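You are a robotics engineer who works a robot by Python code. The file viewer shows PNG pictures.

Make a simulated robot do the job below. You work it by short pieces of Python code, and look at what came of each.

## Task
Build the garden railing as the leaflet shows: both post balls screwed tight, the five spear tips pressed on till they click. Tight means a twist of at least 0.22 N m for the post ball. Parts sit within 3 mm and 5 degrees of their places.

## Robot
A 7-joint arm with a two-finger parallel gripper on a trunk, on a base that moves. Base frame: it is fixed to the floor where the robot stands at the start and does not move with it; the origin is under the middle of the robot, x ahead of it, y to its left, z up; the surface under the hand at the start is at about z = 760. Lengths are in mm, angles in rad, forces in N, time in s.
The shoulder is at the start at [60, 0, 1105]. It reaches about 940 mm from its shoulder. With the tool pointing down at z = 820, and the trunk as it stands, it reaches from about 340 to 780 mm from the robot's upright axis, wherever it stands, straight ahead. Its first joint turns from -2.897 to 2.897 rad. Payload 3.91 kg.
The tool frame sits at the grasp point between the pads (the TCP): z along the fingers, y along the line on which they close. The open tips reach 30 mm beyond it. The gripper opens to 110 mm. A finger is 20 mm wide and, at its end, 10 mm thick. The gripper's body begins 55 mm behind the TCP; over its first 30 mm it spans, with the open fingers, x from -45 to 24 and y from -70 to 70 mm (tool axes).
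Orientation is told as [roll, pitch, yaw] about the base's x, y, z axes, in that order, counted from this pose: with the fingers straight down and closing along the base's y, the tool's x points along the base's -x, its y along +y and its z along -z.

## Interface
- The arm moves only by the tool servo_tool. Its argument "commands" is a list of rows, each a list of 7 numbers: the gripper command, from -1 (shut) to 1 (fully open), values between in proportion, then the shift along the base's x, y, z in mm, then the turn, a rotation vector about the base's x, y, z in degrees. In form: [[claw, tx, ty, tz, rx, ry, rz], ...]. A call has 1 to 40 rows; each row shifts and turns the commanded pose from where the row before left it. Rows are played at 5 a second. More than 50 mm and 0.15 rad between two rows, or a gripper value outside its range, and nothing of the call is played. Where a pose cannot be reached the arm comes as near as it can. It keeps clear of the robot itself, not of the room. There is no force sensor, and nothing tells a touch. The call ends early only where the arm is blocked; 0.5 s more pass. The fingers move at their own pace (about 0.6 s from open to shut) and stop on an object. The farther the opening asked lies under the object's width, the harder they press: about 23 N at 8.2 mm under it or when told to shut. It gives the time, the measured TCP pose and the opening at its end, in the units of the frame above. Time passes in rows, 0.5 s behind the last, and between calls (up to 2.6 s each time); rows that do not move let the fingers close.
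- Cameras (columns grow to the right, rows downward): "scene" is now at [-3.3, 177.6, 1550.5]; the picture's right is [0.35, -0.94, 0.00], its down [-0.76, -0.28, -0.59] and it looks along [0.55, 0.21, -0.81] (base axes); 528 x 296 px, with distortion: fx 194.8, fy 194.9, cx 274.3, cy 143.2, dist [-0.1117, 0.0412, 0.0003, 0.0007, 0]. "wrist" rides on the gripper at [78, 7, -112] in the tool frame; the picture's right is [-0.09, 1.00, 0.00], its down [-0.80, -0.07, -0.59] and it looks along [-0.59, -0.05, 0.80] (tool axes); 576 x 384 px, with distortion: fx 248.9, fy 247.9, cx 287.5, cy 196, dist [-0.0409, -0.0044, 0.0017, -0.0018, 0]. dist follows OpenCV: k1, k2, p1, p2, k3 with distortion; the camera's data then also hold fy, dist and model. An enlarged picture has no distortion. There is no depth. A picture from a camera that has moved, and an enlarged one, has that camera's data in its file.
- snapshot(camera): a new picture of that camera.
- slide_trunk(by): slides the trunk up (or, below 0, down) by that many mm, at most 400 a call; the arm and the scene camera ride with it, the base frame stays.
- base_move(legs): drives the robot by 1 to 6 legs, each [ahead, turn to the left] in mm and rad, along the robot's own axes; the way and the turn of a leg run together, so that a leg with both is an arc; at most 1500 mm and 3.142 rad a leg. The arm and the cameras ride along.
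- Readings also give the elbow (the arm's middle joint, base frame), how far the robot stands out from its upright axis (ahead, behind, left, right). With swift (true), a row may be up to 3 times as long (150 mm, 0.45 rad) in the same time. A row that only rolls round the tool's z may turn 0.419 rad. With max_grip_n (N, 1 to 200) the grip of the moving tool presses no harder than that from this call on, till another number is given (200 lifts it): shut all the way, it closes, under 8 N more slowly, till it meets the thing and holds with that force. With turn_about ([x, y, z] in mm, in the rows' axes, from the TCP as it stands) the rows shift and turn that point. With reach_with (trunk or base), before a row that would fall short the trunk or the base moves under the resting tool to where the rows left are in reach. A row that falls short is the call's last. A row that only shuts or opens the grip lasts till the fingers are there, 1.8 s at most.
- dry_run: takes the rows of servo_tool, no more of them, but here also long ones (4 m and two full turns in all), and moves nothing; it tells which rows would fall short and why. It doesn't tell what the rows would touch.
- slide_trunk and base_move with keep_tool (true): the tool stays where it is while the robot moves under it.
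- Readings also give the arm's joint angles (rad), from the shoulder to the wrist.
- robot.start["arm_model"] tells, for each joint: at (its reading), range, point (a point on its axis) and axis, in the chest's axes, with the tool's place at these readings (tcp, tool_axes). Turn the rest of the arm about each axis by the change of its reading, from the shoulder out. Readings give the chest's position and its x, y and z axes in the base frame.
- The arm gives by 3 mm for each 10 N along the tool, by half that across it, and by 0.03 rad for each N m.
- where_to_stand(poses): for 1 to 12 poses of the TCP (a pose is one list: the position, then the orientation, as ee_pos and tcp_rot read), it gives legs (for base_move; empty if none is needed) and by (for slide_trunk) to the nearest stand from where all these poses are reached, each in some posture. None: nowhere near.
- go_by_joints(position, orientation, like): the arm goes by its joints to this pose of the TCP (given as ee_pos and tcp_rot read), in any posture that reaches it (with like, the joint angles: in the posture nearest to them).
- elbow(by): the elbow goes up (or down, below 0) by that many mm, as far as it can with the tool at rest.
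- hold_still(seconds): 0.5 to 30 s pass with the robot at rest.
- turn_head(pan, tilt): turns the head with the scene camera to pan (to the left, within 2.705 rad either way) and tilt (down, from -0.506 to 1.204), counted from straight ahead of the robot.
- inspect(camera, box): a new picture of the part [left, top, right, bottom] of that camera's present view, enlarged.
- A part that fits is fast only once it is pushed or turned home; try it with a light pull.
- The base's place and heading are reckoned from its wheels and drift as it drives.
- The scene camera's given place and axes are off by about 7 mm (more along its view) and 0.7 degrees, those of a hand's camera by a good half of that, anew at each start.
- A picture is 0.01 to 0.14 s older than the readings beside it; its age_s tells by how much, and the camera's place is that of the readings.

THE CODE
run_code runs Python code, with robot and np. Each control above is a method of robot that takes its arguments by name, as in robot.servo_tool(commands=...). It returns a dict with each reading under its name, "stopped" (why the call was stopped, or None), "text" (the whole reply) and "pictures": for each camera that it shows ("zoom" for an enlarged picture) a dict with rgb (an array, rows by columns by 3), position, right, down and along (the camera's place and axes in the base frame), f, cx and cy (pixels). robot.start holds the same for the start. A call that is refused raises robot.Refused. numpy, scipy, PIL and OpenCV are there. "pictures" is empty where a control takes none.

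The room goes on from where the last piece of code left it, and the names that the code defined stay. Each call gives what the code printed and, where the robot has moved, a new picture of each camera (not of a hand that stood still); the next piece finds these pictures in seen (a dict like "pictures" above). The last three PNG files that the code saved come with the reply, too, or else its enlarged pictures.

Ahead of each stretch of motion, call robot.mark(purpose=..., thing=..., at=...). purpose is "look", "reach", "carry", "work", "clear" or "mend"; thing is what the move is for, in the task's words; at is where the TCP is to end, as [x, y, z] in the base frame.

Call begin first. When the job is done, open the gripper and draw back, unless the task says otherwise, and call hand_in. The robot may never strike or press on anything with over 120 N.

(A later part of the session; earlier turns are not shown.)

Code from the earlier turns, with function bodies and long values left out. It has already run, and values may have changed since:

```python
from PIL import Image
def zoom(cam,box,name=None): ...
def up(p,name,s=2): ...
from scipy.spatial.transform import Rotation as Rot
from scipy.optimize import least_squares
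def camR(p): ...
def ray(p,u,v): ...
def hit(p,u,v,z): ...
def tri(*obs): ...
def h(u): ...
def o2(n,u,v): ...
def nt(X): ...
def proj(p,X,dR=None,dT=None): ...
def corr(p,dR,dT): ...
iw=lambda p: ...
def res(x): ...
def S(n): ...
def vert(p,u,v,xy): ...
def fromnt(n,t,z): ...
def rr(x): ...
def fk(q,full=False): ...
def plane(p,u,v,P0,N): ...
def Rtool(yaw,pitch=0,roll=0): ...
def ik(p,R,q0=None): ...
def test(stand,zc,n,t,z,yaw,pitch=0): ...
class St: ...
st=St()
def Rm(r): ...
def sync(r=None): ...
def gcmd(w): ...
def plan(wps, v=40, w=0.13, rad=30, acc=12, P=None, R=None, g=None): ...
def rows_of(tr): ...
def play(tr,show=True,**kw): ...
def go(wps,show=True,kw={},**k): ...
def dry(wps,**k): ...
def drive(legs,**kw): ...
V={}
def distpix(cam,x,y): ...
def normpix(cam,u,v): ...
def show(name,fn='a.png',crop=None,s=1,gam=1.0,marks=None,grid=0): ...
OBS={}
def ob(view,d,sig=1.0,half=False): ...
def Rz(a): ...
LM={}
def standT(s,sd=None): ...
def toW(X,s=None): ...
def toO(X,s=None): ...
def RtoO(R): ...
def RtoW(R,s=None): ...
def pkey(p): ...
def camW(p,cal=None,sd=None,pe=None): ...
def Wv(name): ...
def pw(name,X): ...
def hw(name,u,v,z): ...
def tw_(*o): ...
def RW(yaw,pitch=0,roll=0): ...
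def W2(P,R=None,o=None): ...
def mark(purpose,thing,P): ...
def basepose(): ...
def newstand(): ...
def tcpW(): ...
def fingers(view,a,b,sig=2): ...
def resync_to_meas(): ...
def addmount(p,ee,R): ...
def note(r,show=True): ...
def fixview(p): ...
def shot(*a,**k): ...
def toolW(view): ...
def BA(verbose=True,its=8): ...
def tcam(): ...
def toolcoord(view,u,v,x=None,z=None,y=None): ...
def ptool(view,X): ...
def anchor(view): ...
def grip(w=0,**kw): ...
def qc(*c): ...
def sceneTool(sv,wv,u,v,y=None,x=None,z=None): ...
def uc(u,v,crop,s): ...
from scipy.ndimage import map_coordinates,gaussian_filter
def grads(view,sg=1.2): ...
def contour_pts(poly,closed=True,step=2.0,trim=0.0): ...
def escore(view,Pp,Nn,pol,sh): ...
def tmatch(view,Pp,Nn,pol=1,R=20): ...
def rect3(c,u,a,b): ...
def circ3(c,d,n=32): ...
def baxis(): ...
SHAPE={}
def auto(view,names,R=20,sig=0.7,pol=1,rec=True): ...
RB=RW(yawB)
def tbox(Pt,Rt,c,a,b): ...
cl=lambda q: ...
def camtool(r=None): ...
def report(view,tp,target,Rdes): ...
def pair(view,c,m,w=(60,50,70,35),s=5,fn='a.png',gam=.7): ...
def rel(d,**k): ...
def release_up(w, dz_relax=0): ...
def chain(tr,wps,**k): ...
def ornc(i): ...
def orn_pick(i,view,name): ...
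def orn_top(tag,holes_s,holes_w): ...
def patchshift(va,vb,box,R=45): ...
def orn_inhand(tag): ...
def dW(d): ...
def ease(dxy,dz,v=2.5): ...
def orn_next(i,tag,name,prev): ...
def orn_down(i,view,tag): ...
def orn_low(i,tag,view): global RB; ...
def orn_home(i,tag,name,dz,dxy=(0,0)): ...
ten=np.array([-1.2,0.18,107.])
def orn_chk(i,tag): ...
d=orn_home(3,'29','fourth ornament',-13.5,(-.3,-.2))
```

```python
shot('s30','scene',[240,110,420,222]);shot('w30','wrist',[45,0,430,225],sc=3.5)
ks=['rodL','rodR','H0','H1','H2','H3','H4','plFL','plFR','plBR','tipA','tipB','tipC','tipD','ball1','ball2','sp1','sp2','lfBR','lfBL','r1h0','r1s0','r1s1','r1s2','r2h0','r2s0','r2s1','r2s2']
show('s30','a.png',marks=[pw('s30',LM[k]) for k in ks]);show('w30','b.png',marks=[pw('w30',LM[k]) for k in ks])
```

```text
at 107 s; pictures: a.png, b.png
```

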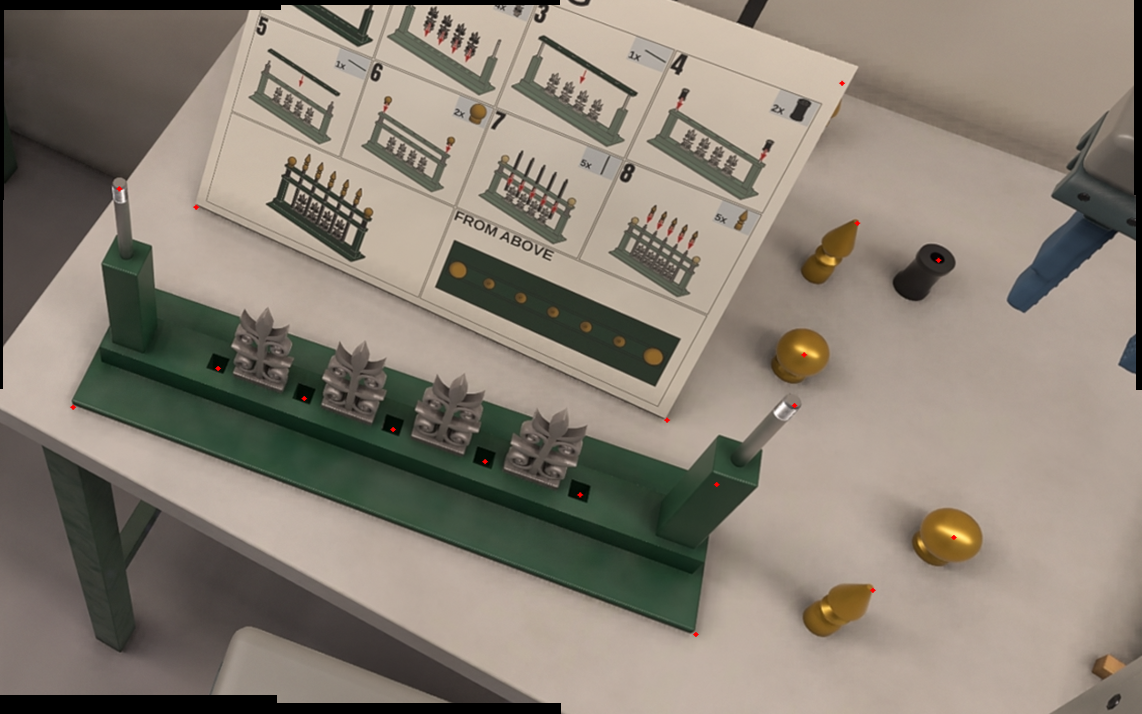

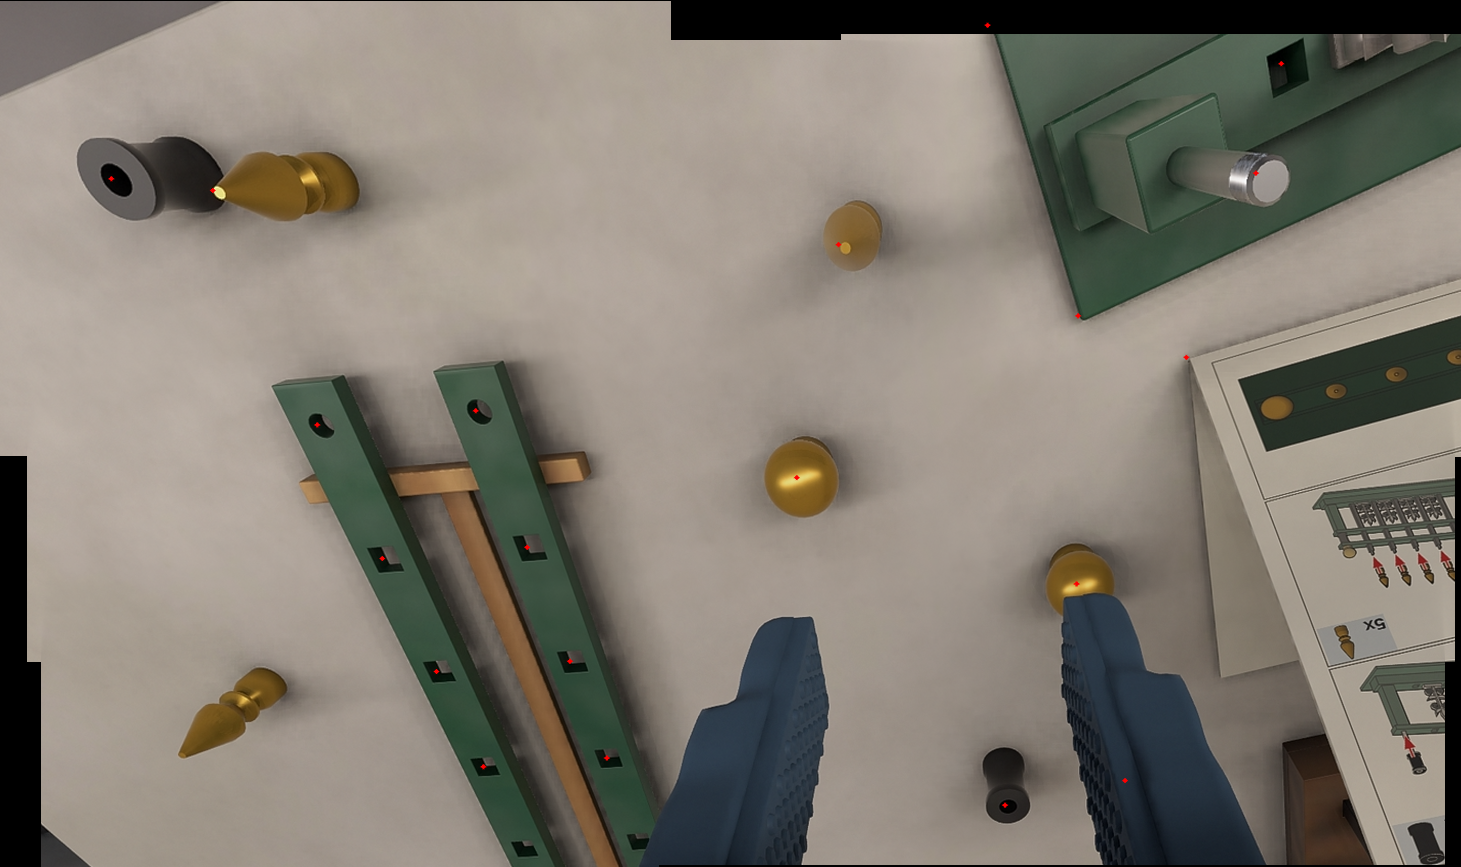

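```python
def raxis(j): u=LM['r%ds2'%j]-LM['r%dh0'%j];u[2]=0;return u/np.linalg.norm(u)
for j in(1,2):
    for a in range(5): SHAPE['r%ds%d'%(j,a)]=lambda c,j=j:rect3(c,raxis(j),14.5,14.5)
    for a in range(2): SHAPE['r%dh%d'%(j,a)]=lambda c:circ3(c,12.5)
ob('s30',dict(rodL=(120,183),rodR=(793,401),plFL=(74,402),plFR=(695,631),lfBR=(667,417),lfTR=(858,67),tipB=(857,221),sp2=(938,258),tipA=(870,587),ball1=(951,534),ball2=(803,352)),1.2)
ob('w30',dict(rodR=(1271,180.5),plBR=(1084,320),lfBR=(1190,358),tipA=(845,248),tipD=(219,192),tipE=(182,755),sp1=(116,180),sp2=(1008,806),ball1=(802,479)),1.2)
LM['tipE']=hw('w30',182,755,LM['tipD'][2]);ob('z_w1',dict(tipE=(401,724)),1,True)
auto('s30',['H0','H1','H2','H3','H4'],R=8,sig=.5);auto('w30',['H0'],R=10,sig=.5);BA(False)
m=auto('w30',['r1h0','r1s0','r1s1','r1s2','r2h0','r2s0','r2s1','r2s2','r2s3'],R=4,sig=.7);BA()
for k in ['rodL','rodR','H0','H2','H4','r1h0','r1s0','r1s1','r1s2','r1h1','r2h0','r2s2','sp1','sp2','ball1','ball2','tipA','tipB','tipC','tipD','tipE','plFR']: print(k,LM[k],end='; ')
u_=baxis();pit=np.linalg.norm(LM['H4']-LM['H0'])/4;print('\npitch',pit,LM['H2']-3*pit*u_,LM['H2']+3*pit*u_)
zr=LM['r1s0'][2];ur=raxis(1);vr=np.array([-ur[1],ur[0],0]);Bm=np.array([ur,vr,[0,0,1]])
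for a in [(434,372),(504,366),(273,386),(345,380)]: print('rail corner',Bm@(hw('w30',*a,zr)-LM['r1h0']))
for a in [(443,494),(469,491),(592,866),(612,860)]: print('stringer',Bm@(hw('w30',*a,zr-12)-LM['r1h0']))
print('post',vert(Wv('w30'),1127,140,hw('w30',1080,135,LM['H0'][2])))
show('w30','a.png',crop=(250,340,680,867),s=1.6,marks=m)
```

```text
H0 [-0.9 -3.8] 1.1  H1 [-0.7 -4. ] 1.03  H2 [-0.2 -4.4] 1.02  H3 [-0.3 -4.9] 1.04  H4 [-0.1 -5. ] 1.07
  H0 [6.8 5.1] 1.12
  r1h0 [-0.9 -0.7] 0.9  r1s0 [-1.1 -1.4] 0.75  r1s1 [-0.9 -1. ] 0.76  r1s2 [-1.5 -0.7] 0.78  r2h0 [ 0.1 -0.5] 0.83  r2s0 [-0.3 -0.1] 0.76  r2s1 [-0.4 -0.9] 0.75  r2s2 [-1.1 -0.6] 0.79  r2s3 [-1.1 -0.6] 0.91
scene [-1.07  0.2   0.05] [5.73 1.46 9.18] +- [0.07 0.11 0.13] [1.74 1.38 1.77]
wrist [-0.06  0.03 -0.01] [-1.7  -1.4  -1.33] +- [0.06 0.1  0.12] [0.36 0.32 0.78]
stand 10 [-0.93 -0.12] 0.89 rms {'w27': 0.1, 'w28': 0.0, 's28': 0.1, 'w29': 0.0, 's30': 0.6, 'w30': 0.5}
big []
rodL [424.23 505.76 992.78]; rodR [480.45  89.44 992.81]; H0 [471.27 158.94 792.54]; H2 [452.51 297.9  792.53]; H4 [433.77 436.86 792.54]; r1h0 [ 499.45 -224.39  785.05]; r1s0 [ 568.04 -237.91  785.06]; r1s1 [ 636.89 -251.59  785.05]; r1s2 [ 705.67 -265.09  785.06]; r1h1 [ 912.27 -305.53  785.05]; r2h0 [ 484.1  -302.78  785.04]; r2s2 [ 690.28 -343.54  785.04]; sp1 [ 378.29 -304.49  804.01]; sp2 [797.89 -29.18 804.03]; ball1 [572.99 -84.66 786.58]; ball2 [670.16  41.97 786.54]; tipA [478.57 -24.45 837.09]; tipB [772.4   44.17 837.21]; tipC [917.84  85.99 837.1 ]; tipD [ 397.35 -245.45  837.1 ]; tipE [ 609.19 -457.77  837.1 ]; plFR [426.92  52.14 763.82]; 
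pitch 70.10863404425649 [480.63  89.47 792.53] [424.39 506.34 792.53]
rail corner [-19.08 -14.63   0.01]
rail corner [-19.    19.47   0.01]
rail corner [-19.19 -93.98   0.01]
rail corner [-19.03 -58.4    0.01]
stringer [ 41.9  -41.52 -11.99]
stringer [ 41.45 -27.21 -11.99]
stringer [310.69 -46.13 -11.99]
stringer [306.23 -30.26 -11.99]
post (array([470.39,  76.18, 896.11]), np.float64(0.20227885508284107))
at 107 s; pictures: a.png
```

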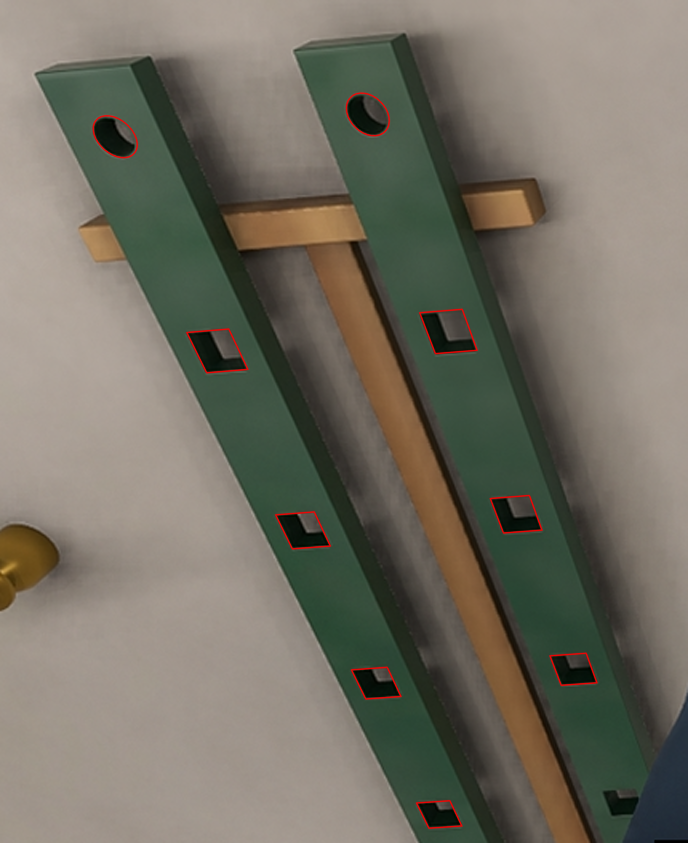

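```python
print('shoulder',vert(Wv('s30'),738,461,LM['rodR']),vert(Wv('s30'),127.5,253,LM['rodL']))
Rr1=RW(np.degrees(np.arctan2(ur[1],ur[0])));anchor('w30')
Pc=LM['r1s2']
wps=[W2(Pc+[-30,30,200],Rr1,41),W2(Pc+[0,0,110],Rr1),W2(Pc+[0,0,50],Rr1)];dry(wps,acc=15,rad=60)
go(wps,acc=15,rad=60)
shot('w31','wrist',[170,0,400,235],sc=4)
m=auto('w31',['r1s1','r1s2','r1s3','r2s1','r2s2'],R=25,sig=.7);show('w31','a.png',marks=m)
```

```text
shoulder (array([480.27,  88.92, 907.98]), np.float64(0.5463713778931875)) (array([424.42, 505.5 , 909.45]), np.float64(0.3225679030223003))
14 every row is in reach
t 110.3 stop None ee [752.5, 9.6, 835.7] rot [-0.004, 0.002, 0.171] open 41.3 
  q [0.682, 1.244, -0.019, 1.07, 0.017, 0.829, -0.351] base [55.3, 89.6, 0.516] chest [53.4, 91.5, 1163.4]
  meas-cmd [-0.73  1.8   0.64] [-0.25  0.07 -0.12]
  r1s1 [10.2  6.2] 0.67  r1s2 [13.  2.] 0.39  r1s3 [4.2 3. ] 0.72  r2s2 [6.1 3.2] 0.6
at 110 s; pictures: scene, wrist, a.png
```

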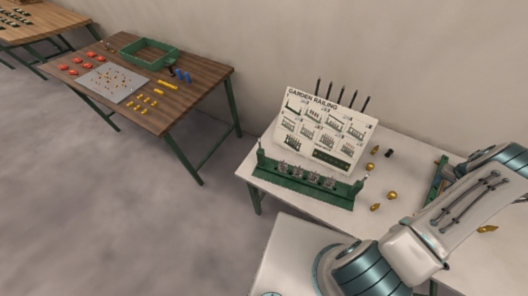

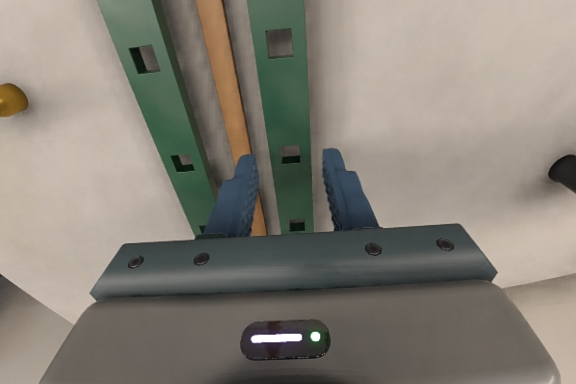

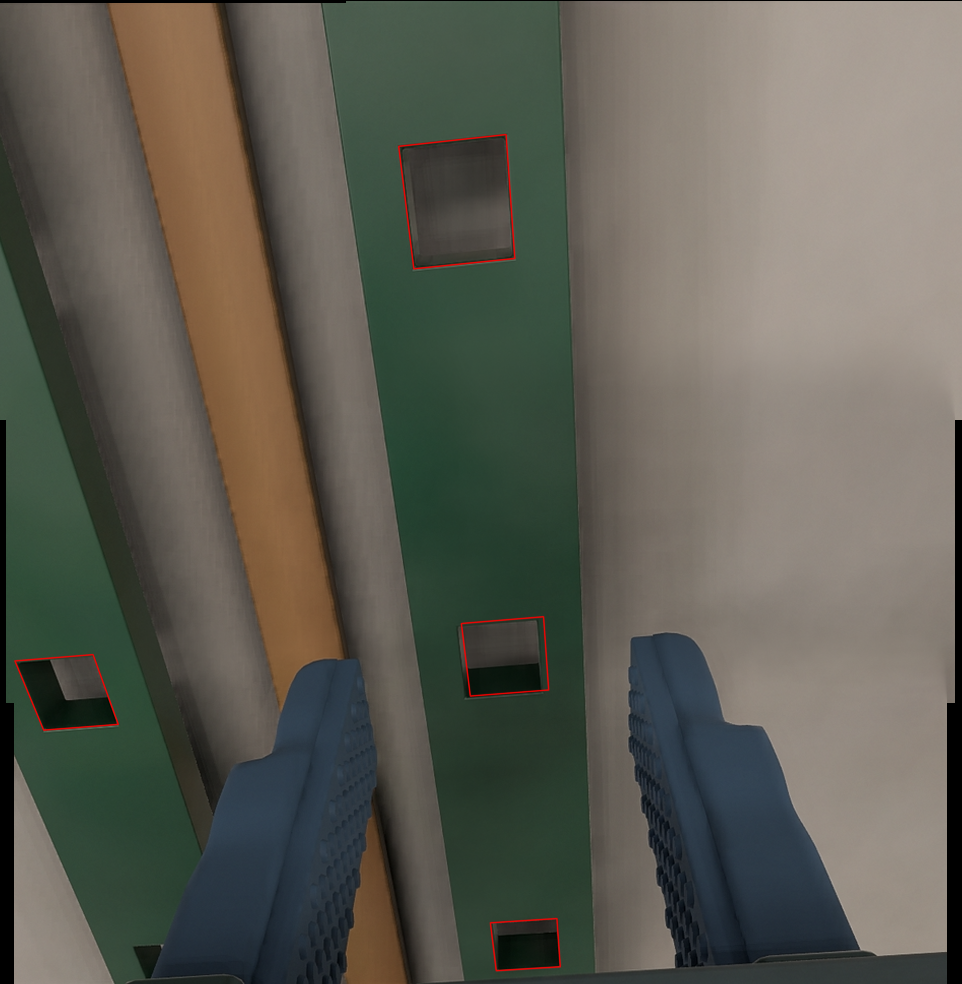

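```python
OBS['r1s2'].pop('w31');BA(False)
m=auto('w31',['r1s1','r1s2','r1s3','r2s2'],R=3,sig=.7,pol=0);BA()
Pt,Rt=toolW('w31');print(Pt,LM['r1s2'],np.degrees(Rot.from_matrix(Rt@Rr1.T).as_rotvec()))
ur=raxis(1);vr=np.array([-ur[1],ur[0],0]);Bm=np.array([ur,vr,[0,0,1]]);zr=LM['r1s2'][2]
for a in [(323,5),(559,5),(463,978),(594,970)]: print('rail edge',Bm@(hw('w31',*a,zr)-LM['r1s2']))
for dz in(-12,-20):
    print(dz,[(Bm@(hw('w31',*a,zr+dz)-LM['r1s2'])).round(1) for a in [(110,6),(216,6),(226,6)]],[(Bm@(hw('w30',*a,zr+dz)-LM['r1s2'])).round(1) for a in [(443,494),(469,491),(476,491)]])
# rail thickness from the far wall of the middle hole
a=hw('w31',503,696,zr);print('thick',vert(Wv('w31'),503,665,a)[0]-a)
```

```text
r1s1 [0.1 0.1] 0.67  r1s2 [-0.4  0.5] 0.67  r1s3 [-0.1 -0.1] 0.74  r2s2 [0.3 0.6] 0.83
scene [-1.06  0.18  0.02] [6.06 1.66 9.25] +- [0.07 0.1  0.12] [1.61 1.34 1.57]
wrist [-0.06  0.05 -0.04] [-1.78 -1.4  -1.33] +- [0.06 0.09 0.11] [0.34 0.32 0.77]
stand 10 [-1.46 -0.44] 0.89 rms {'w28': 0.0, 's28': 0.1, 'w29': 0.0, 's30': 0.6, 'w30': 0.5, 'w31': 0.1}
big []
[ 703.61 -264.25  835.12] [ 705.68 -264.91  785.24] [-0.19  0.22 -0.12]
rail edge [-92.74 -14.5    0.  ]
rail edge [-90.1   15.12   0.  ]
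rail edge [ 79.34 -14.78   0.  ]
rail edge [79.32 15.03  0.  ]
-12 [array([-96. , -44.8, -12. ]), array([-94.7, -30.5, -12. ]), array([-94.6, -29.2, -12. ])] [array([-168.3,  -41.5,  -12. ]), array([-168.7,  -27.2,  -12. ]), array([-168.4,  -23.5,  -12. ])]
-20 [array([-96.7, -47.2, -20. ]), array([-95.3, -32.2, -20. ]), array([-95.2, -30.8, -20. ])] [array([-165.8,  -46.2,  -20. ]), array([-166.3,  -31.6,  -20. ]), array([-166. ,  -27.9,  -20. ])]
thick [  0.02   0.08 -12.38]
at 110 s; pictures: none, as the robot has not moved
```

```python
Rr1=RW(np.degrees(np.arctan2(ur[1],ur[0])));anchor('w31')
Pg=LM['r1s2']+[0,0,13.3]
tr=plan([W2(Pg,Rr1,41)],v=15,acc=8);tr.append((tr[-1][0],tr[-1][1],-1.0));r=play(tr)
shot('w32','wrist',[215,0,365,235],sc=4);show('w32','a.png',s=.7)
def sweep(tr,L=228):
    out=[]
    for p,R,g in tr:
        P=toW(p);Rw=RtoW(R);X=P+np.array([[x,0,26] for x in np.linspace(-L,L,47)])@Rw.T
        lf=np.array([[n,t,762+(n-579)*260/151] for n in np.linspace(579,730,12) for t in np.linspace(118,542,25)])
        obs=np.vstack([lf,[LM['rodL'],LM['rodR']],[LM['bar%d'%i] for i in range(5)]])
        out.append(np.linalg.norm(X[:,None]-obs[None],axis=2).min())
    return np.round(out)
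u_=baxis();yawB=np.degrees(np.arctan2(u_[1],u_[0]));RB=RW(yawB)
def rail_path(Pg):
    tr=plan([W2(Pg+[0,0,25])],v=12,acc=6)
    return chain(tr,[W2(Pg+[-15,10,150]),W2([590,-110,1085],RW(25)),W2([LM['H2'][0],LM['H2'][1]-30,1085],RB),W2([LM['H2'][0],LM['H2'][1],1035],RB)],rad=50,acc=10,v=36,w=.11)
tr=rail_path(Pg);print(len(tr),sweep(tr));print(robot.dry_run(commands=rows_of(tr[:40]))['text'])
```

```text
t 111.9 stop None ee [754.9, 9.8, 799.3] rot [0.0, -0.001, 0.174] open 29.9 
  q [0.688, 1.33, -0.014, 1.002, 0.021, 0.81, -0.356] base [55.3, 89.6, 0.516] chest [53.4, 91.6, 1163.4]
  meas-cmd [1.34 1.37 0.76] [ 0.01 -0.06  0.03]
30 [352. 352. 353. 353. 354. 350. 335. 320. 310. 305. 300. 290. 251. 207. 159. 108.  58.  37.  50.  73.  79.  69.  66.  67.  68.  66.  55.  41.  25.
  16.]
every row is in reach
at 112 s; pictures: scene, wrist, a.png
```

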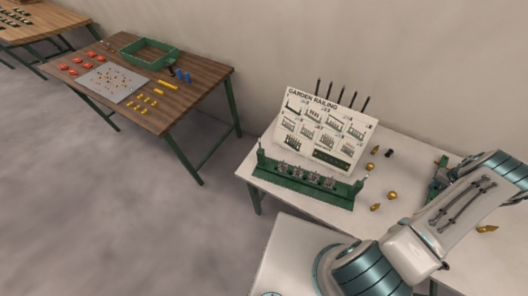

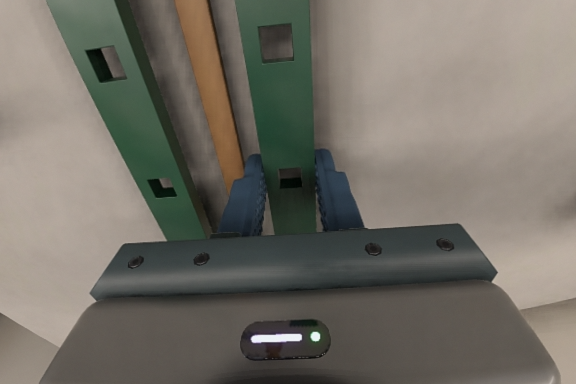

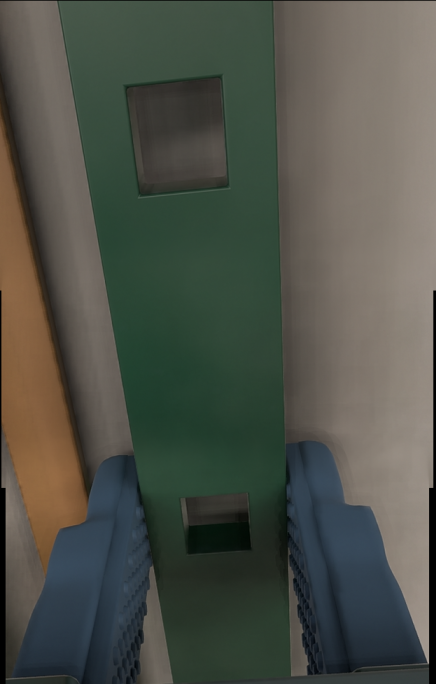

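```python
mark('carry','first rail',LM['H2']+[0,0,140])
r=go([W2(Pg+[0,0,30])],v=12,acc=6)
shot('w33','wrist',[215,0,365,235],sc=4)
print(patchshift('w32','w33',(160,90,350,300),R=25),patchshift('w32','w33',(240,690,380,810),R=25))
def rail_inhand(view,x0=np.array([0,0,13.3,0,0,0]),fn='a.png'):
    # pose of rail top in the tool frame from its two visible holes and long edges
    def model(x):
        R=Rot.from_rotvec(x[3:]).as_matrix();f=lambda X:x[:3]+np.array(X,float)@R.T
        return [f(rect3(np.array([c,0,0.]),[1,0],14.5,14.5)) for c in(0,70)],[f([[22,s*15,0],[84,s*15,0]]) for s in(-1,1)]+[f([[-45,s*15,0],[-18,s*15,0]]) for s in(-1,1)]
    x=x0.astype(float).copy()
    hs,_=model(x);sh=[tmatch(view,*contour_pts(ptool(view,q),trim=.1),0,30) for q in hs]
    tg=[ptool(view,q.mean(0))+s[0] for q,s in zip(hs,sh)]
    f=lambda x:np.r_[np.concatenate([ptool(view,q.mean(0))-t for q,t in zip(model(x)[0],tg)]),(x-x0)/[5,5,2,.005,.02,.02]]
    x=least_squares(f,x).x
    for it in range(3):
        hs,es=model(x);segs=[(q[i],q[(i+1)%4]) for q in hs for i in range(4)]+[tuple(e) for e in es];L=[]
        for a,b in segs:
            Pp,Nn=contour_pts(ptool(view,[a,b]),False,1.5,.15);g=np.arange(-3,3.01,.1);s=escore(view,Pp,Nn,0,g[:,None]*Nn[0]);L.append((Pp.mean(0)+g[s.argmax()]*Nn[0],Nn[0]))
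        def f(x):
            hs,es=model(x);segs=[(q[i],q[(i+1)%4]) for q in hs for i in range(4)]+[tuple(e) for e in es];r=[]
            for (a,b),(p,n_) in zip(segs,L):
                A,B=ptool(view,[a,b]);d=(B-A)/np.linalg.norm(B-A);r.append(np.cross(np.r_[d,0],np.r_[p-A,0])[2]/.7)
            return np.r_[r,(x-x0)/[5,5,1,.005,.01,.02]]
        s=least_squares(f,x,loss='soft_l1');x=s.x
    hs,es=model(x);show(view,fn,marks=[ptool(view,cl(q)) for q in hs]+[ptool(view,e) for e in es],s=.7)
    print('rail in hand',x[:3],np.degrees(x[3:]),'res',s.fun[:12].round(1));return x
x32=rail_inhand('w32');x33=rail_inhand('w33')
```

```text
t 113.2 stop None ee [756.1, 8.1, 828.1] rot [0.0, -0.001, 0.172] open 29.9 
  q [0.688, 1.267, -0.014, 1.038, 0.021, 0.834, -0.356] base [55.3, 89.6, 0.516] chest [53.9, 91.5, 1163.4]
  meas-cmd [ 2.54 -0.33 -0.44] [ 0.01 -0.06 -0.09]
(array([-25.  ,   1.99]), 0.1868223249912262) (array([ 1.18, 14.87]), 0.6259861588478088)
rail in hand [ 0.69 -0.05 13.24] [-0.02  0.06 -0.1 ] res [ 2.4  1.9  4.   0.2  2.9 -1.9  0.3 -0.7 -0.1 -1.   1.3 -0.7]
rail in hand [ 0.44 -0.05 13.59] [-0.02 -0.23 -0.16] res [ 1.8  1.9  3.1  0.3  2.9  0.4  3.5  1.6 -0.6  0.6  0.5 -0.4]
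at 113 s; pictures: scene, wrist, a.png
```

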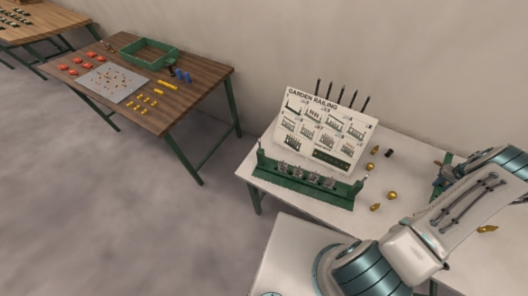

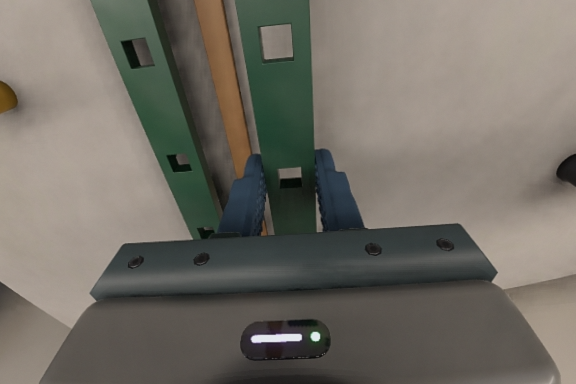

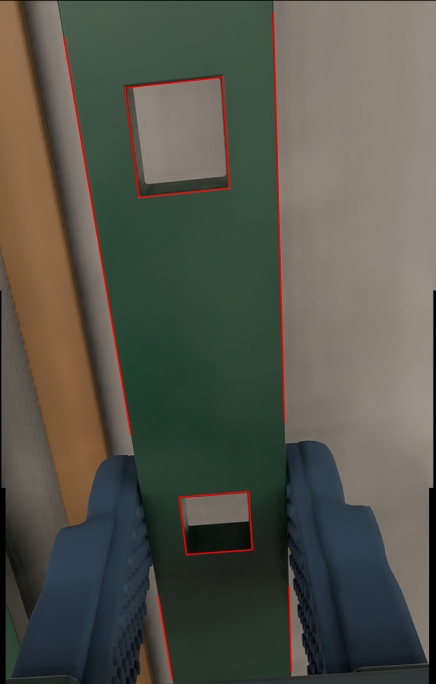

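```python
def rail_carry(Pg,zend):
    H=LM['H2']
    return plan([W2(Pg+[-15,10,170]),W2([590,-140,1090],RW(18)),W2([H[0],H[1]-30,1090],RB),W2([H[0],H[1],zend],RB)],rad=50,acc=10,v=36,w=.11)
tr=rail_carry(Pg,1030);print(len(tr),sweep(tr));tx=robot.dry_run(commands=rows_of(tr[:40]))['text'];print(tx)
if 'every row' in tx:
    play(tr)
    shot('s34','scene',[240,115,400,215]);shot('w34','wrist',[190,0,400,235],sc=4);show('s34','a.png');show('w34','b.png',s=.8)
```

```text
27 [354. 348. 333. 319. 309. 304. 302. 297. 279. 239. 194. 143.  90.  47.  46.  64.  88.  78.  72.  71.  72.  73.  69.  55.  37.  20.  11.]
every row is in reach
t 119.0 stop None ee [317.6, 440.5, 1030.6] rot [0.001, -0.004, 2.073] open 29.9 
  q [0.038, 0.391, 0.574, 2.231, -0.365, 0.609, -0.749] base [55.3, 89.6, 0.516] chest [53.5, 91.9, 1163.7]
  meas-cmd [ 2.98 -1.75  0.6 ] [ 0.17  0.16 -0.03]
at 119 s; pictures: scene, wrist, a.png, b.png
```

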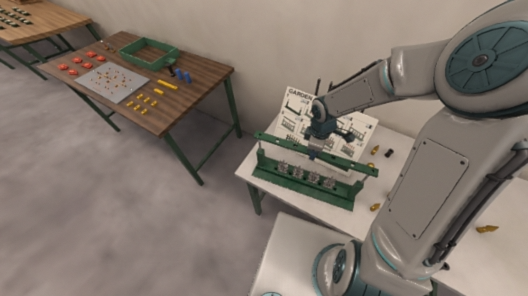

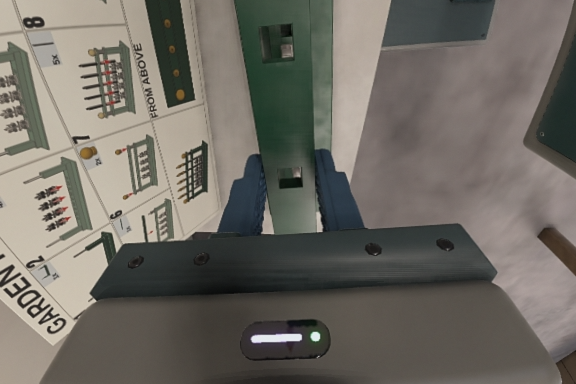

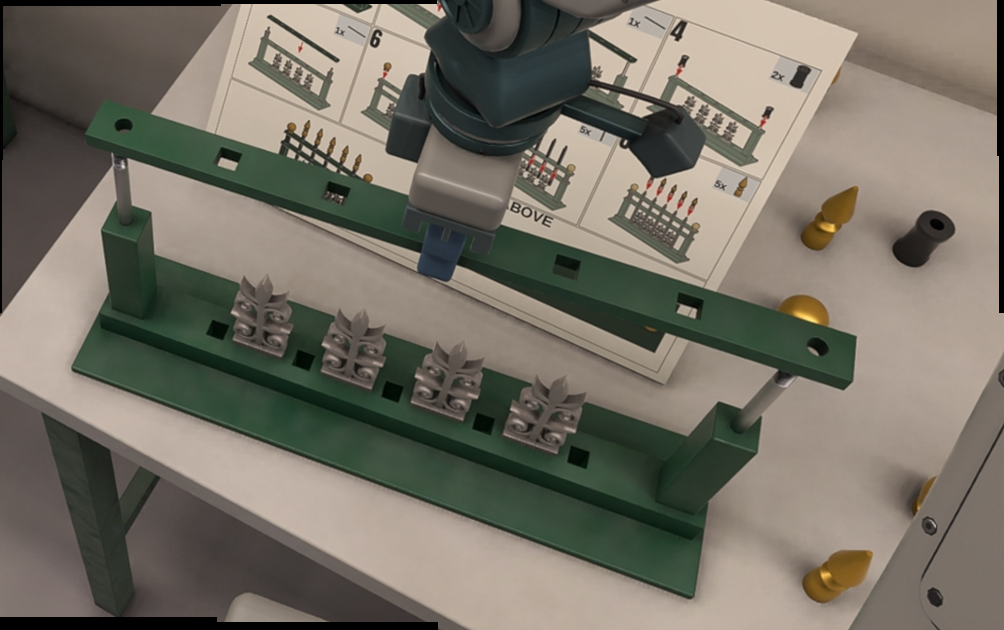

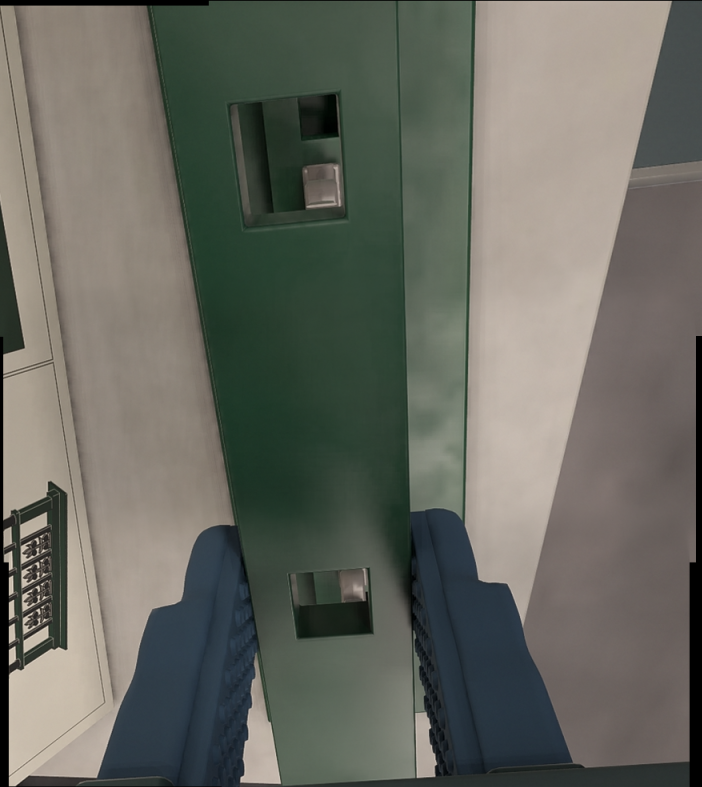

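```python
# rod tops, measured sharply in the earlier views of this stand
for v_,k in [('w30','rodR'),('s30','rodR'),('s30','rodL'),('w1','rodR'),('s1','rodL'),('s1','rodR'),('s6','rodL'),('s6','rodR'),('s25','rodL'),('s25','rodR'),('s3','rodL')]:
    best=max([(tmatch(v_,*contour_pts(pw(v_,circ3(LM[k],d))),0,3)[::-1]+(d,)) for d in (8,8.5,9,9.5,10)],key=lambda a:a[0]);print(v_,k,round(best[0],2),best[1],best[2])
ims=[]
for v_,k in [('w30','rodR'),('s30','rodR'),('s30','rodL')]:
    c=pw(v_,LM[k]);w=30 if v_[0]=='s' else 60;ims.append(show(v_,None,crop=(int(c[0])-w,int(c[1])-w,int(c[0])+w,int(c[1])+w),s=180/w,marks=[pw(v_,cl(circ3(LM[k],9))),pw(v_,cl(circ3(LM[k]-[0,0,12],11)))]))
Image.fromarray(np.hstack(ims)).save('a.png')
```

```text
w30 rodR 0.99 [-0.   0.7] 8
s30 rodR 0.7 [-0.2  0.4] 10
s30 rodL 0.88 [-0.5  0.7] 10
w1 rodR 0.74 [ 1.7 -1.2] 10
s1 rodL 0.83 [-0.7  0.5] 10
s1 rodR 0.76 [0.2 0.9] 10
s6 rodL 0.89 [-0.4  0.6] 10
s6 rodR 0.76 [-0.4  0.8] 10
s25 rodL 0.92 [-0.3  0.7] 10
s25 rodR 0.75 [-0.3  1. ] 10
s3 rodL 0.92 [-0.3  0.9] 10
at 119 s; pictures: a.png
```

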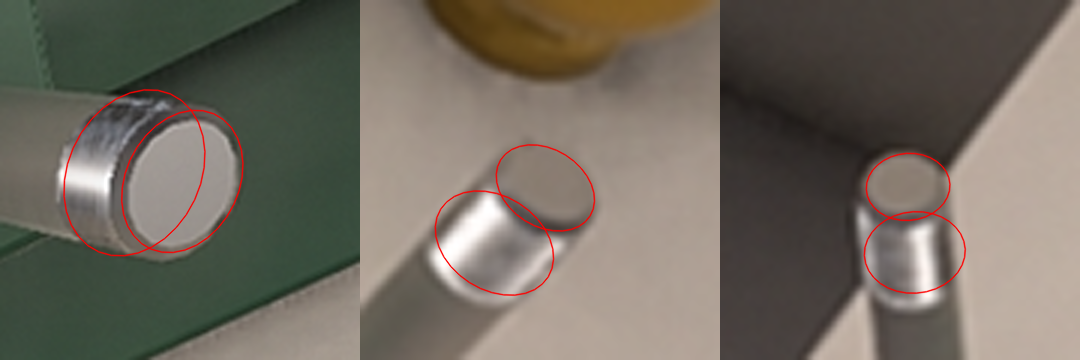

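```python
def reg_scene(view,ref='s30',holes=('H0','H1','H2','H3','H4')):
    auto(view,holes,R=8,sig=.4);BA(False,4)
def postpatch(view,ref='s30',R=8):
    for k in('rodL','rodR'):
        X=np.r_[LM[k][:2],880];c=pw(ref,X);d,s=patchshift(ref,view,(int(c[0])-32,int(c[1])-28,int(c[0])+32,int(c[1])+32),R=R)
        obs=c+d+[V[view]['cx']-V[ref]['cx'],V[view]['cy']-V[ref]['cy']];print(' post',k,(obs-pw(view,X)).round(2),round(s,2),end='')
    print()
def rail_scene(view,P0,yaw0,zsig=1.0,skip=(3,),fn='a.png',R=10):
    # rail top centre, yaw, pitch in the table frame from the scene picture
    def frame(x): return Rot.from_euler('zyx',[0,x[4],0]).as_matrix(),Rz(x[3])
    def holes(x):
        Rr=Rz(x[3])@Rot.from_rotvec([0,x[4],0]).as_matrix();out=[]
        for i in range(7):
            c=np.array([(i-3)*pit/3*3,0,0.]);q=circ3(c,12) if i in(0,6) else rect3(c,[1,0],14.5,14.5);out.append(x[:3]+q@Rr.T)
        return out
    x0=np.r_[P0,np.radians(yaw0),0];idx=[i for i in range(7) if i not in skip];hs=holes(x0);tg={}
    for i in idx:
        poly=pw(view,hs[i]);sh,s=tmatch(view,*contour_pts(poly,step=1,trim=.1 if len(poly)==4 else 0),0,R);tg[i]=pw(view,hs[i].mean(0))+sh
    x=x0
    for it in range(2):
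        f=lambda x:np.r_[np.concatenate([(pw(view,holes(x)[i].mean(0))-tg[i])/.4 for i in idx]),(x[2]-x0[2])/zsig,x[4]/.006]
        s=least_squares(f,x,loss='soft_l1' if it==0 else 'cauchy');x=s.x;hs=holes(x)
        if it==0:
            for i in idx:
                poly=pw(view,hs[i]);sh,_=tmatch(view,*contour_pts(poly,step=1,trim=.1 if len(poly)==4 else 0),0,1);tg[i]=pw(view,hs[i].mean(0))+sh
    eR=hs[0].mean(0)-LM['rodR'];eL=hs[6].mean(0)-LM['rodL']
    print('rail',x[:3],'yaw',np.degrees(x[3:]),'res',(s.fun[:-2]*.4).round(1));print('  right hole-rod',eR,'left hole-rod',eL)
    ims=[]
    for i,k in((6,'rodL'),(0,'rodR')):
        c=pw(view,hs[i].mean(0));ims.append(show(view,None,crop=(int(c[0])-55,int(c[1])-30,int(c[0])+45,int(c[1])+60),s=4,gam=.75,marks=[pw(view,cl(hs[i]))]))
    Image.fromarray(np.hstack([a[:min(b.shape[0] for b in ims)] for a in ims])).save(fn)
    return x,eR,eL
pit=np.linalg.norm(LM['H4']-LM['H0'])/4
reg_scene('s34');postpatch('s34')
Pt,Rt=toolW('w34');print('by reading',Pt+Rt@x33[:3])
x,eR,eL=rail_scene('s34',Pt+Rt@x33[:3],yawB)
# cross-check with the wrist camera through the rail's hole
u_=baxis();v_=np.array([-u_[1],u_[0],0])
Xc=LM['H1']+7.25*u_-7.25*v_;print('H1 corner predicted',pw('w34',Xc),'seen',np.array([302,139])/.8, (hw('w34',302/.8,139/.8,LM['H1'][2])-Xc))
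x34=rail_inhand('w34',x33,fn='b.png')
```

```text
H0 [0.7 0.7] 1.09  H1 [0.6 0.7] 1.01  H2 [0.8 0.9] 1.04  H3 [0.6 0.6] 1.04  H4 [0.4 0.6] 1.08
 post rodL [ 0.25 -0.17] 0.99 post rodR [-0.28  0.53] 0.99
by reading [ 455.44  292.62 1017.02]
rail [ 458.49  295.17 1017.75] yaw [98.6   0.56] res [-0.1  2.   0.1 -0.2 -1.3  1.4  0.3 -2.5  0.  -1.9 -0.1  0.1]
  right hole-rod [ 9.73 -2.09 26.91] left hole-rod [ 3.4  -2.44 22.85]
H1 corner predicted [375.83 183.78] seen [377.5  173.75] [-0.41 -2.51 -0.  ]
rail in hand [ 0.66 -0.03 13.08] [ 0.01  0.19 -0.13] res [-0.5  0.  -2.   0.2  4.3  0.1  1.3  0.  -4.   0.7 -0.  -0.3]
at 119 s; pictures: a.png, b.png
```

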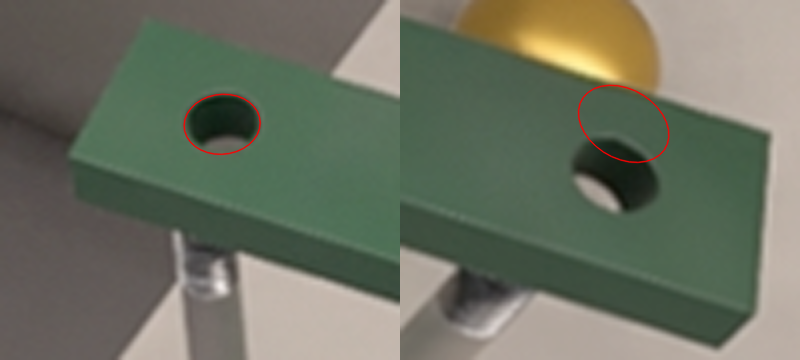

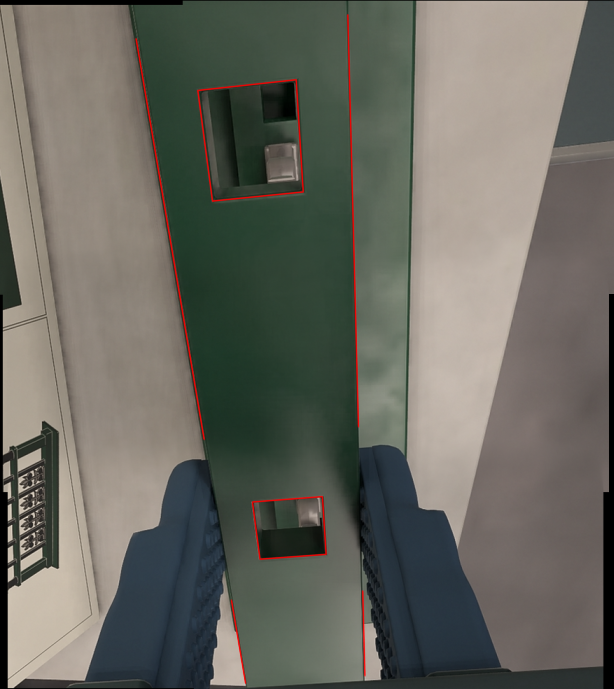

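```python
def escore2(view,Pp,Nn,sh,cap=.12):
    gx,gy=grads(view,0.9);Q=Pp[None]+sh[:,None];co=[Q[...,1],Q[...,0]]
    d=np.array([map_coordinates(gx[c],co,order=1)*Nn[:,0]+map_coordinates(gy[c],co,order=1)*Nn[:,1] for c in range(3)]);d=np.sqrt((d**2).mean(0))
    return np.log1p(d/cap).mean(1)
def tm2(view,Pp,Nn,R,c=(0,0)):
    g=np.arange(-R,R+.1,.5 if R<5 else 1);sh=np.stack(np.meshgrid(g,g),-1).reshape(-1,2)+c;b=sh[escore2(view,Pp,Nn,sh).argmax()]
    g=np.arange(-.7,.71,.1);sh=b+np.stack(np.meshgrid(g,g),-1).reshape(-1,2);s=escore2(view,Pp,Nn,sh);return sh[s.argmax()],s.max()
def rail_scene(view,P0,yaw0,zsig=1.0,skip=(3,),fn='a.png',R=12):
    def holes(x):
        Rr=Rz(x[3])@Rot.from_rotvec([0,x[4],0]).as_matrix();out=[]
        for i in range(7):
            c=np.array([(i-3)*pit,0,0.]);q=circ3(c,12) if i in(0,6) else rect3(c,[1,0],14.5,14.5);out.append(x[:3]+q@Rr.T)
        return out
    x0=np.r_[P0,np.radians(yaw0),0];idx=[i for i in range(7) if i not in skip];hs=holes(x0);tg={}
    cp=lambda i:contour_pts(pw(view,hs[i]),step=1,trim=.1 if i not in(0,6) else 0)
    for grp in([i for i in idx if i<3],[i for i in idx if i>3]):
        c=[cp(i) for i in grp];sh,_=tm2(view,np.vstack([a for a,b in c]),np.vstack([b for a,b in c]),R)
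        for i in grp: tg[i]=pw(view,hs[i].mean(0))+tm2(view,*cp(i),1.5,sh)[0]
    f=lambda x:np.r_[np.concatenate([(pw(view,holes(x)[i].mean(0))-tg[i])/.4 for i in idx]),(x[2]-x0[2])/zsig,x[4]/.005]
    s=least_squares(f,x0,loss='soft_l1');x=s.x;hs=holes(x)
    eR=hs[0].mean(0)-LM['rodR'];eL=hs[6].mean(0)-LM['rodL']
    print('rail',x[:3],'yaw,pitch',np.degrees(x[3:]),'res',(s.fun[:-2]*.4).round(1));print('  right hole-rod',eR,'left hole-rod',eL)
    ims=[]
    for i,k in((6,'rodL'),(0,'rodR')):
        c=pw(view,hs[i].mean(0));ims.append(show(view,None,crop=(int(c[0])-55,int(c[1])-30,int(c[0])+45,int(c[1])+60),s=4,gam=.75,marks=[pw(view,cl(hs[i]))]))
    Image.fromarray(np.hstack([a[:min(b.shape[0] for b in ims)] for a in ims])).save(fn)
    return x,eR,eL
x,eR,eL=rail_scene('s34',Pt+Rt@x33[:3],yawB);print(yawB)
```

```text
rail [ 454.77  293.94 1017.  ] yaw,pitch [97.84 -0.14] res [ 0.1  0.1  0.  -0.  -0.2 -0.2  0.1  0.1 -0.1  0.1  0.  -0.1]
  right hole-rod [ 3.25 -3.72 23.61] left hole-rod [ 2.44 -3.26 24.64]
97.72905549811195
at 119 s; pictures: a.png
```

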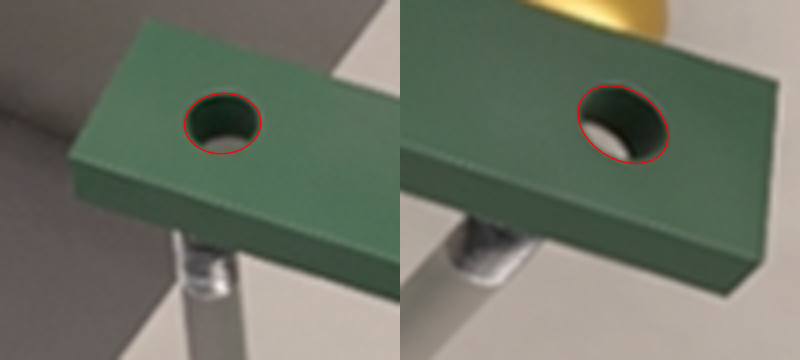

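```python
def relR(d,dyaw=0,dpitch=0,**k):
    R=Rz(np.radians(dyaw))@st.R
    if dpitch: R=Rot.from_rotvec(RtoO(np.eye(3))@(Rz(np.radians(yawB))@[0,np.radians(dpitch),0])).as_matrix()@R
    return go([(st.P+dW(d),R,None)],**k)
def rail_chk(tag,P0,yaw0=None):
    shot('s'+tag,'scene',[245,120,390,205]);reg_scene('s'+tag);postpatch('s'+tag)
    return rail_scene('s'+tag,P0,yawB if yaw0 is None else yaw0,zsig=1.2)
d=np.array([-2.9,3.2,-9]);relR(d,-0.1,v=5,acc=3)
x,eR,eL=rail_chk('35',x[:3]+d)
```

```text
t 119.9 stop None ee [312.9, 444.6, 1021.0] rot [0.001, -0.005, 2.075] open 29.9 
  q [0.005, 0.412, 0.559, 2.234, -0.387, 0.585, -0.712] base [55.3, 89.6, 0.516] chest [53.4, 91.9, 1163.7]
  meas-cmd [2.13 0.4  0.  ] [0.22 0.19 0.18]
  H0 [-0.1  0.6] 1.1  H1 [-0.2  0.5] 1.01  H2 [-0.   0.4] 1.04  H3 [-0.3  0.4] 1.05  H4 [-0.3  0.5] 1.08
 post rodL [ 0.43 -0.17] 0.99 post rodR [-0.09  0.37] 0.98
rail [ 451.26  299.28 1007.8 ] yaw,pitch [97.86 -0.11] res [ 0.2 -0.  -0.2 -0.  -0.1  0.1  0.1  0.1 -0.1 -0.1  0.  -0. ]
  right hole-rod [-0.2   1.62 14.49] left hole-rod [-1.06  2.07 15.36]
at 120 s; pictures: scene, wrist, a.png
```

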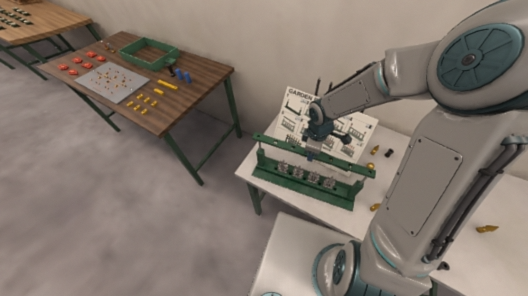

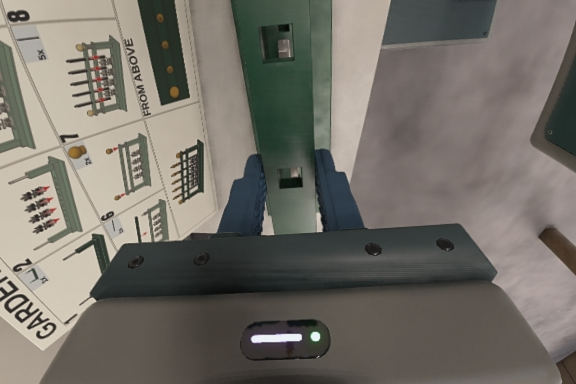

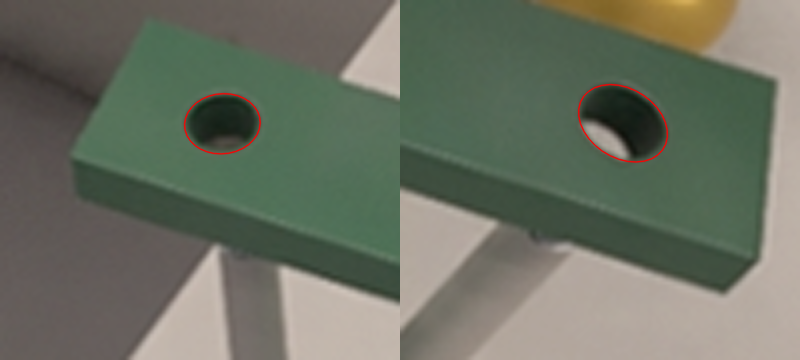

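```python
ease([0.45,-1.4],-11,v=2.5)
x,eR,eL=rail_chk('36',x[:3]+[.45,-1.4,-11])
```

```text
t 121.8 stop None ee [314.3, 442.4, 1010.0] rot [0.001, -0.005, 2.075] open 29.9 
  q [-0.01, 0.436, 0.536, 2.243, -0.414, 0.555, -0.695] base [55.3, 89.6, 0.516] chest [53.5, 91.9, 1163.7]
  meas-cmd [ 2.61 -0.65  0.  ] [0.22 0.19 0.18]
  H0 [0.1 0.5] 1.1  H1 [-0.   0.4] 1.01  H2 [0.2 0.3] 1.04  H3 [-0.1  0.3] 1.05  H4 [-0.1  0.3] 1.08
 post rodL [ 0.39 -0.15] 1.0 post rodR [-0.05  0.42] 0.98
rail [451.96 297.46 996.14] yaw,pitch [97.89 -0.15] res [ 0.2  0.  -0.  -0.1 -0.2  0.1  0.1 -0.1 -0.1 -0.1 -0.   0.1]
  right hole-rod [ 0.64 -0.18  2.7 ] left hole-rod [-0.45  0.24  3.82]
at 122 s; pictures: scene, wrist, a.png
```

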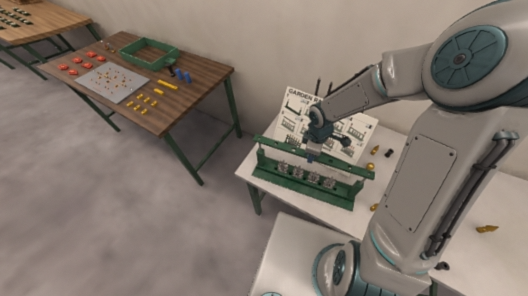

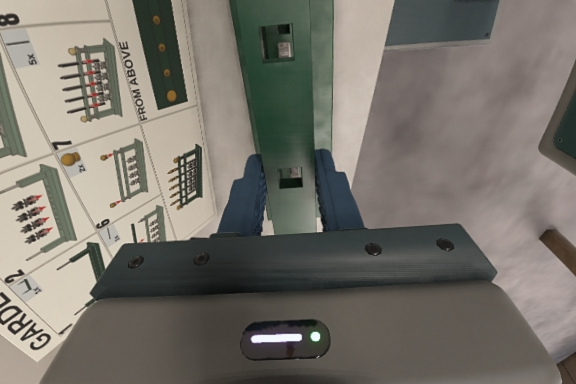

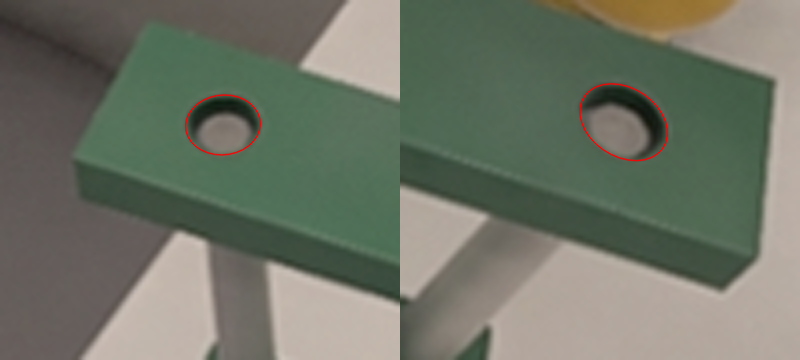

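```python
relR([0,0,-77.5],-0.1,v=9,acc=4)
shot('s37','scene',[245,120,390,205]);reg_scene('s37',holes=('H0','H2','H4'))
x,eR,eL=rail_scene('s37',np.r_[LM['H2'][:2],920.5],yawB,zsig=2);show('s37','b.png')
```

```text
t 124.1 stop None ee [314.2, 443.6, 934.5] rot [0.0, -0.005, 2.075] open 29.9 
  q [-0.168, 0.609, 0.353, 2.25, -0.578, 0.365, -0.546] base [55.3, 89.6, 0.516] chest [53.5, 91.5, 1163.9]
  meas-cmd [2.51 0.55 2.  ] [0.25 0.14 0.28]
  H0 [0.4 0.2] 1.08  H2 [ 0.5 -0. ] 1.05  H4 [0.3 0.1] 1.06
rail [452.49 297.36 920.46] yaw,pitch [97.87 -0.13] res [ 0.   0.2 -0.1 -0.2  0.5  0.  -0.6 -0.3  0.1  0.   0.1  0.2]
  right hole-rod [  1.08  -0.3  -72.91] left hole-rod [  0.18   0.16 -71.92]
at 124 s; pictures: scene, wrist, a.png, b.png
```

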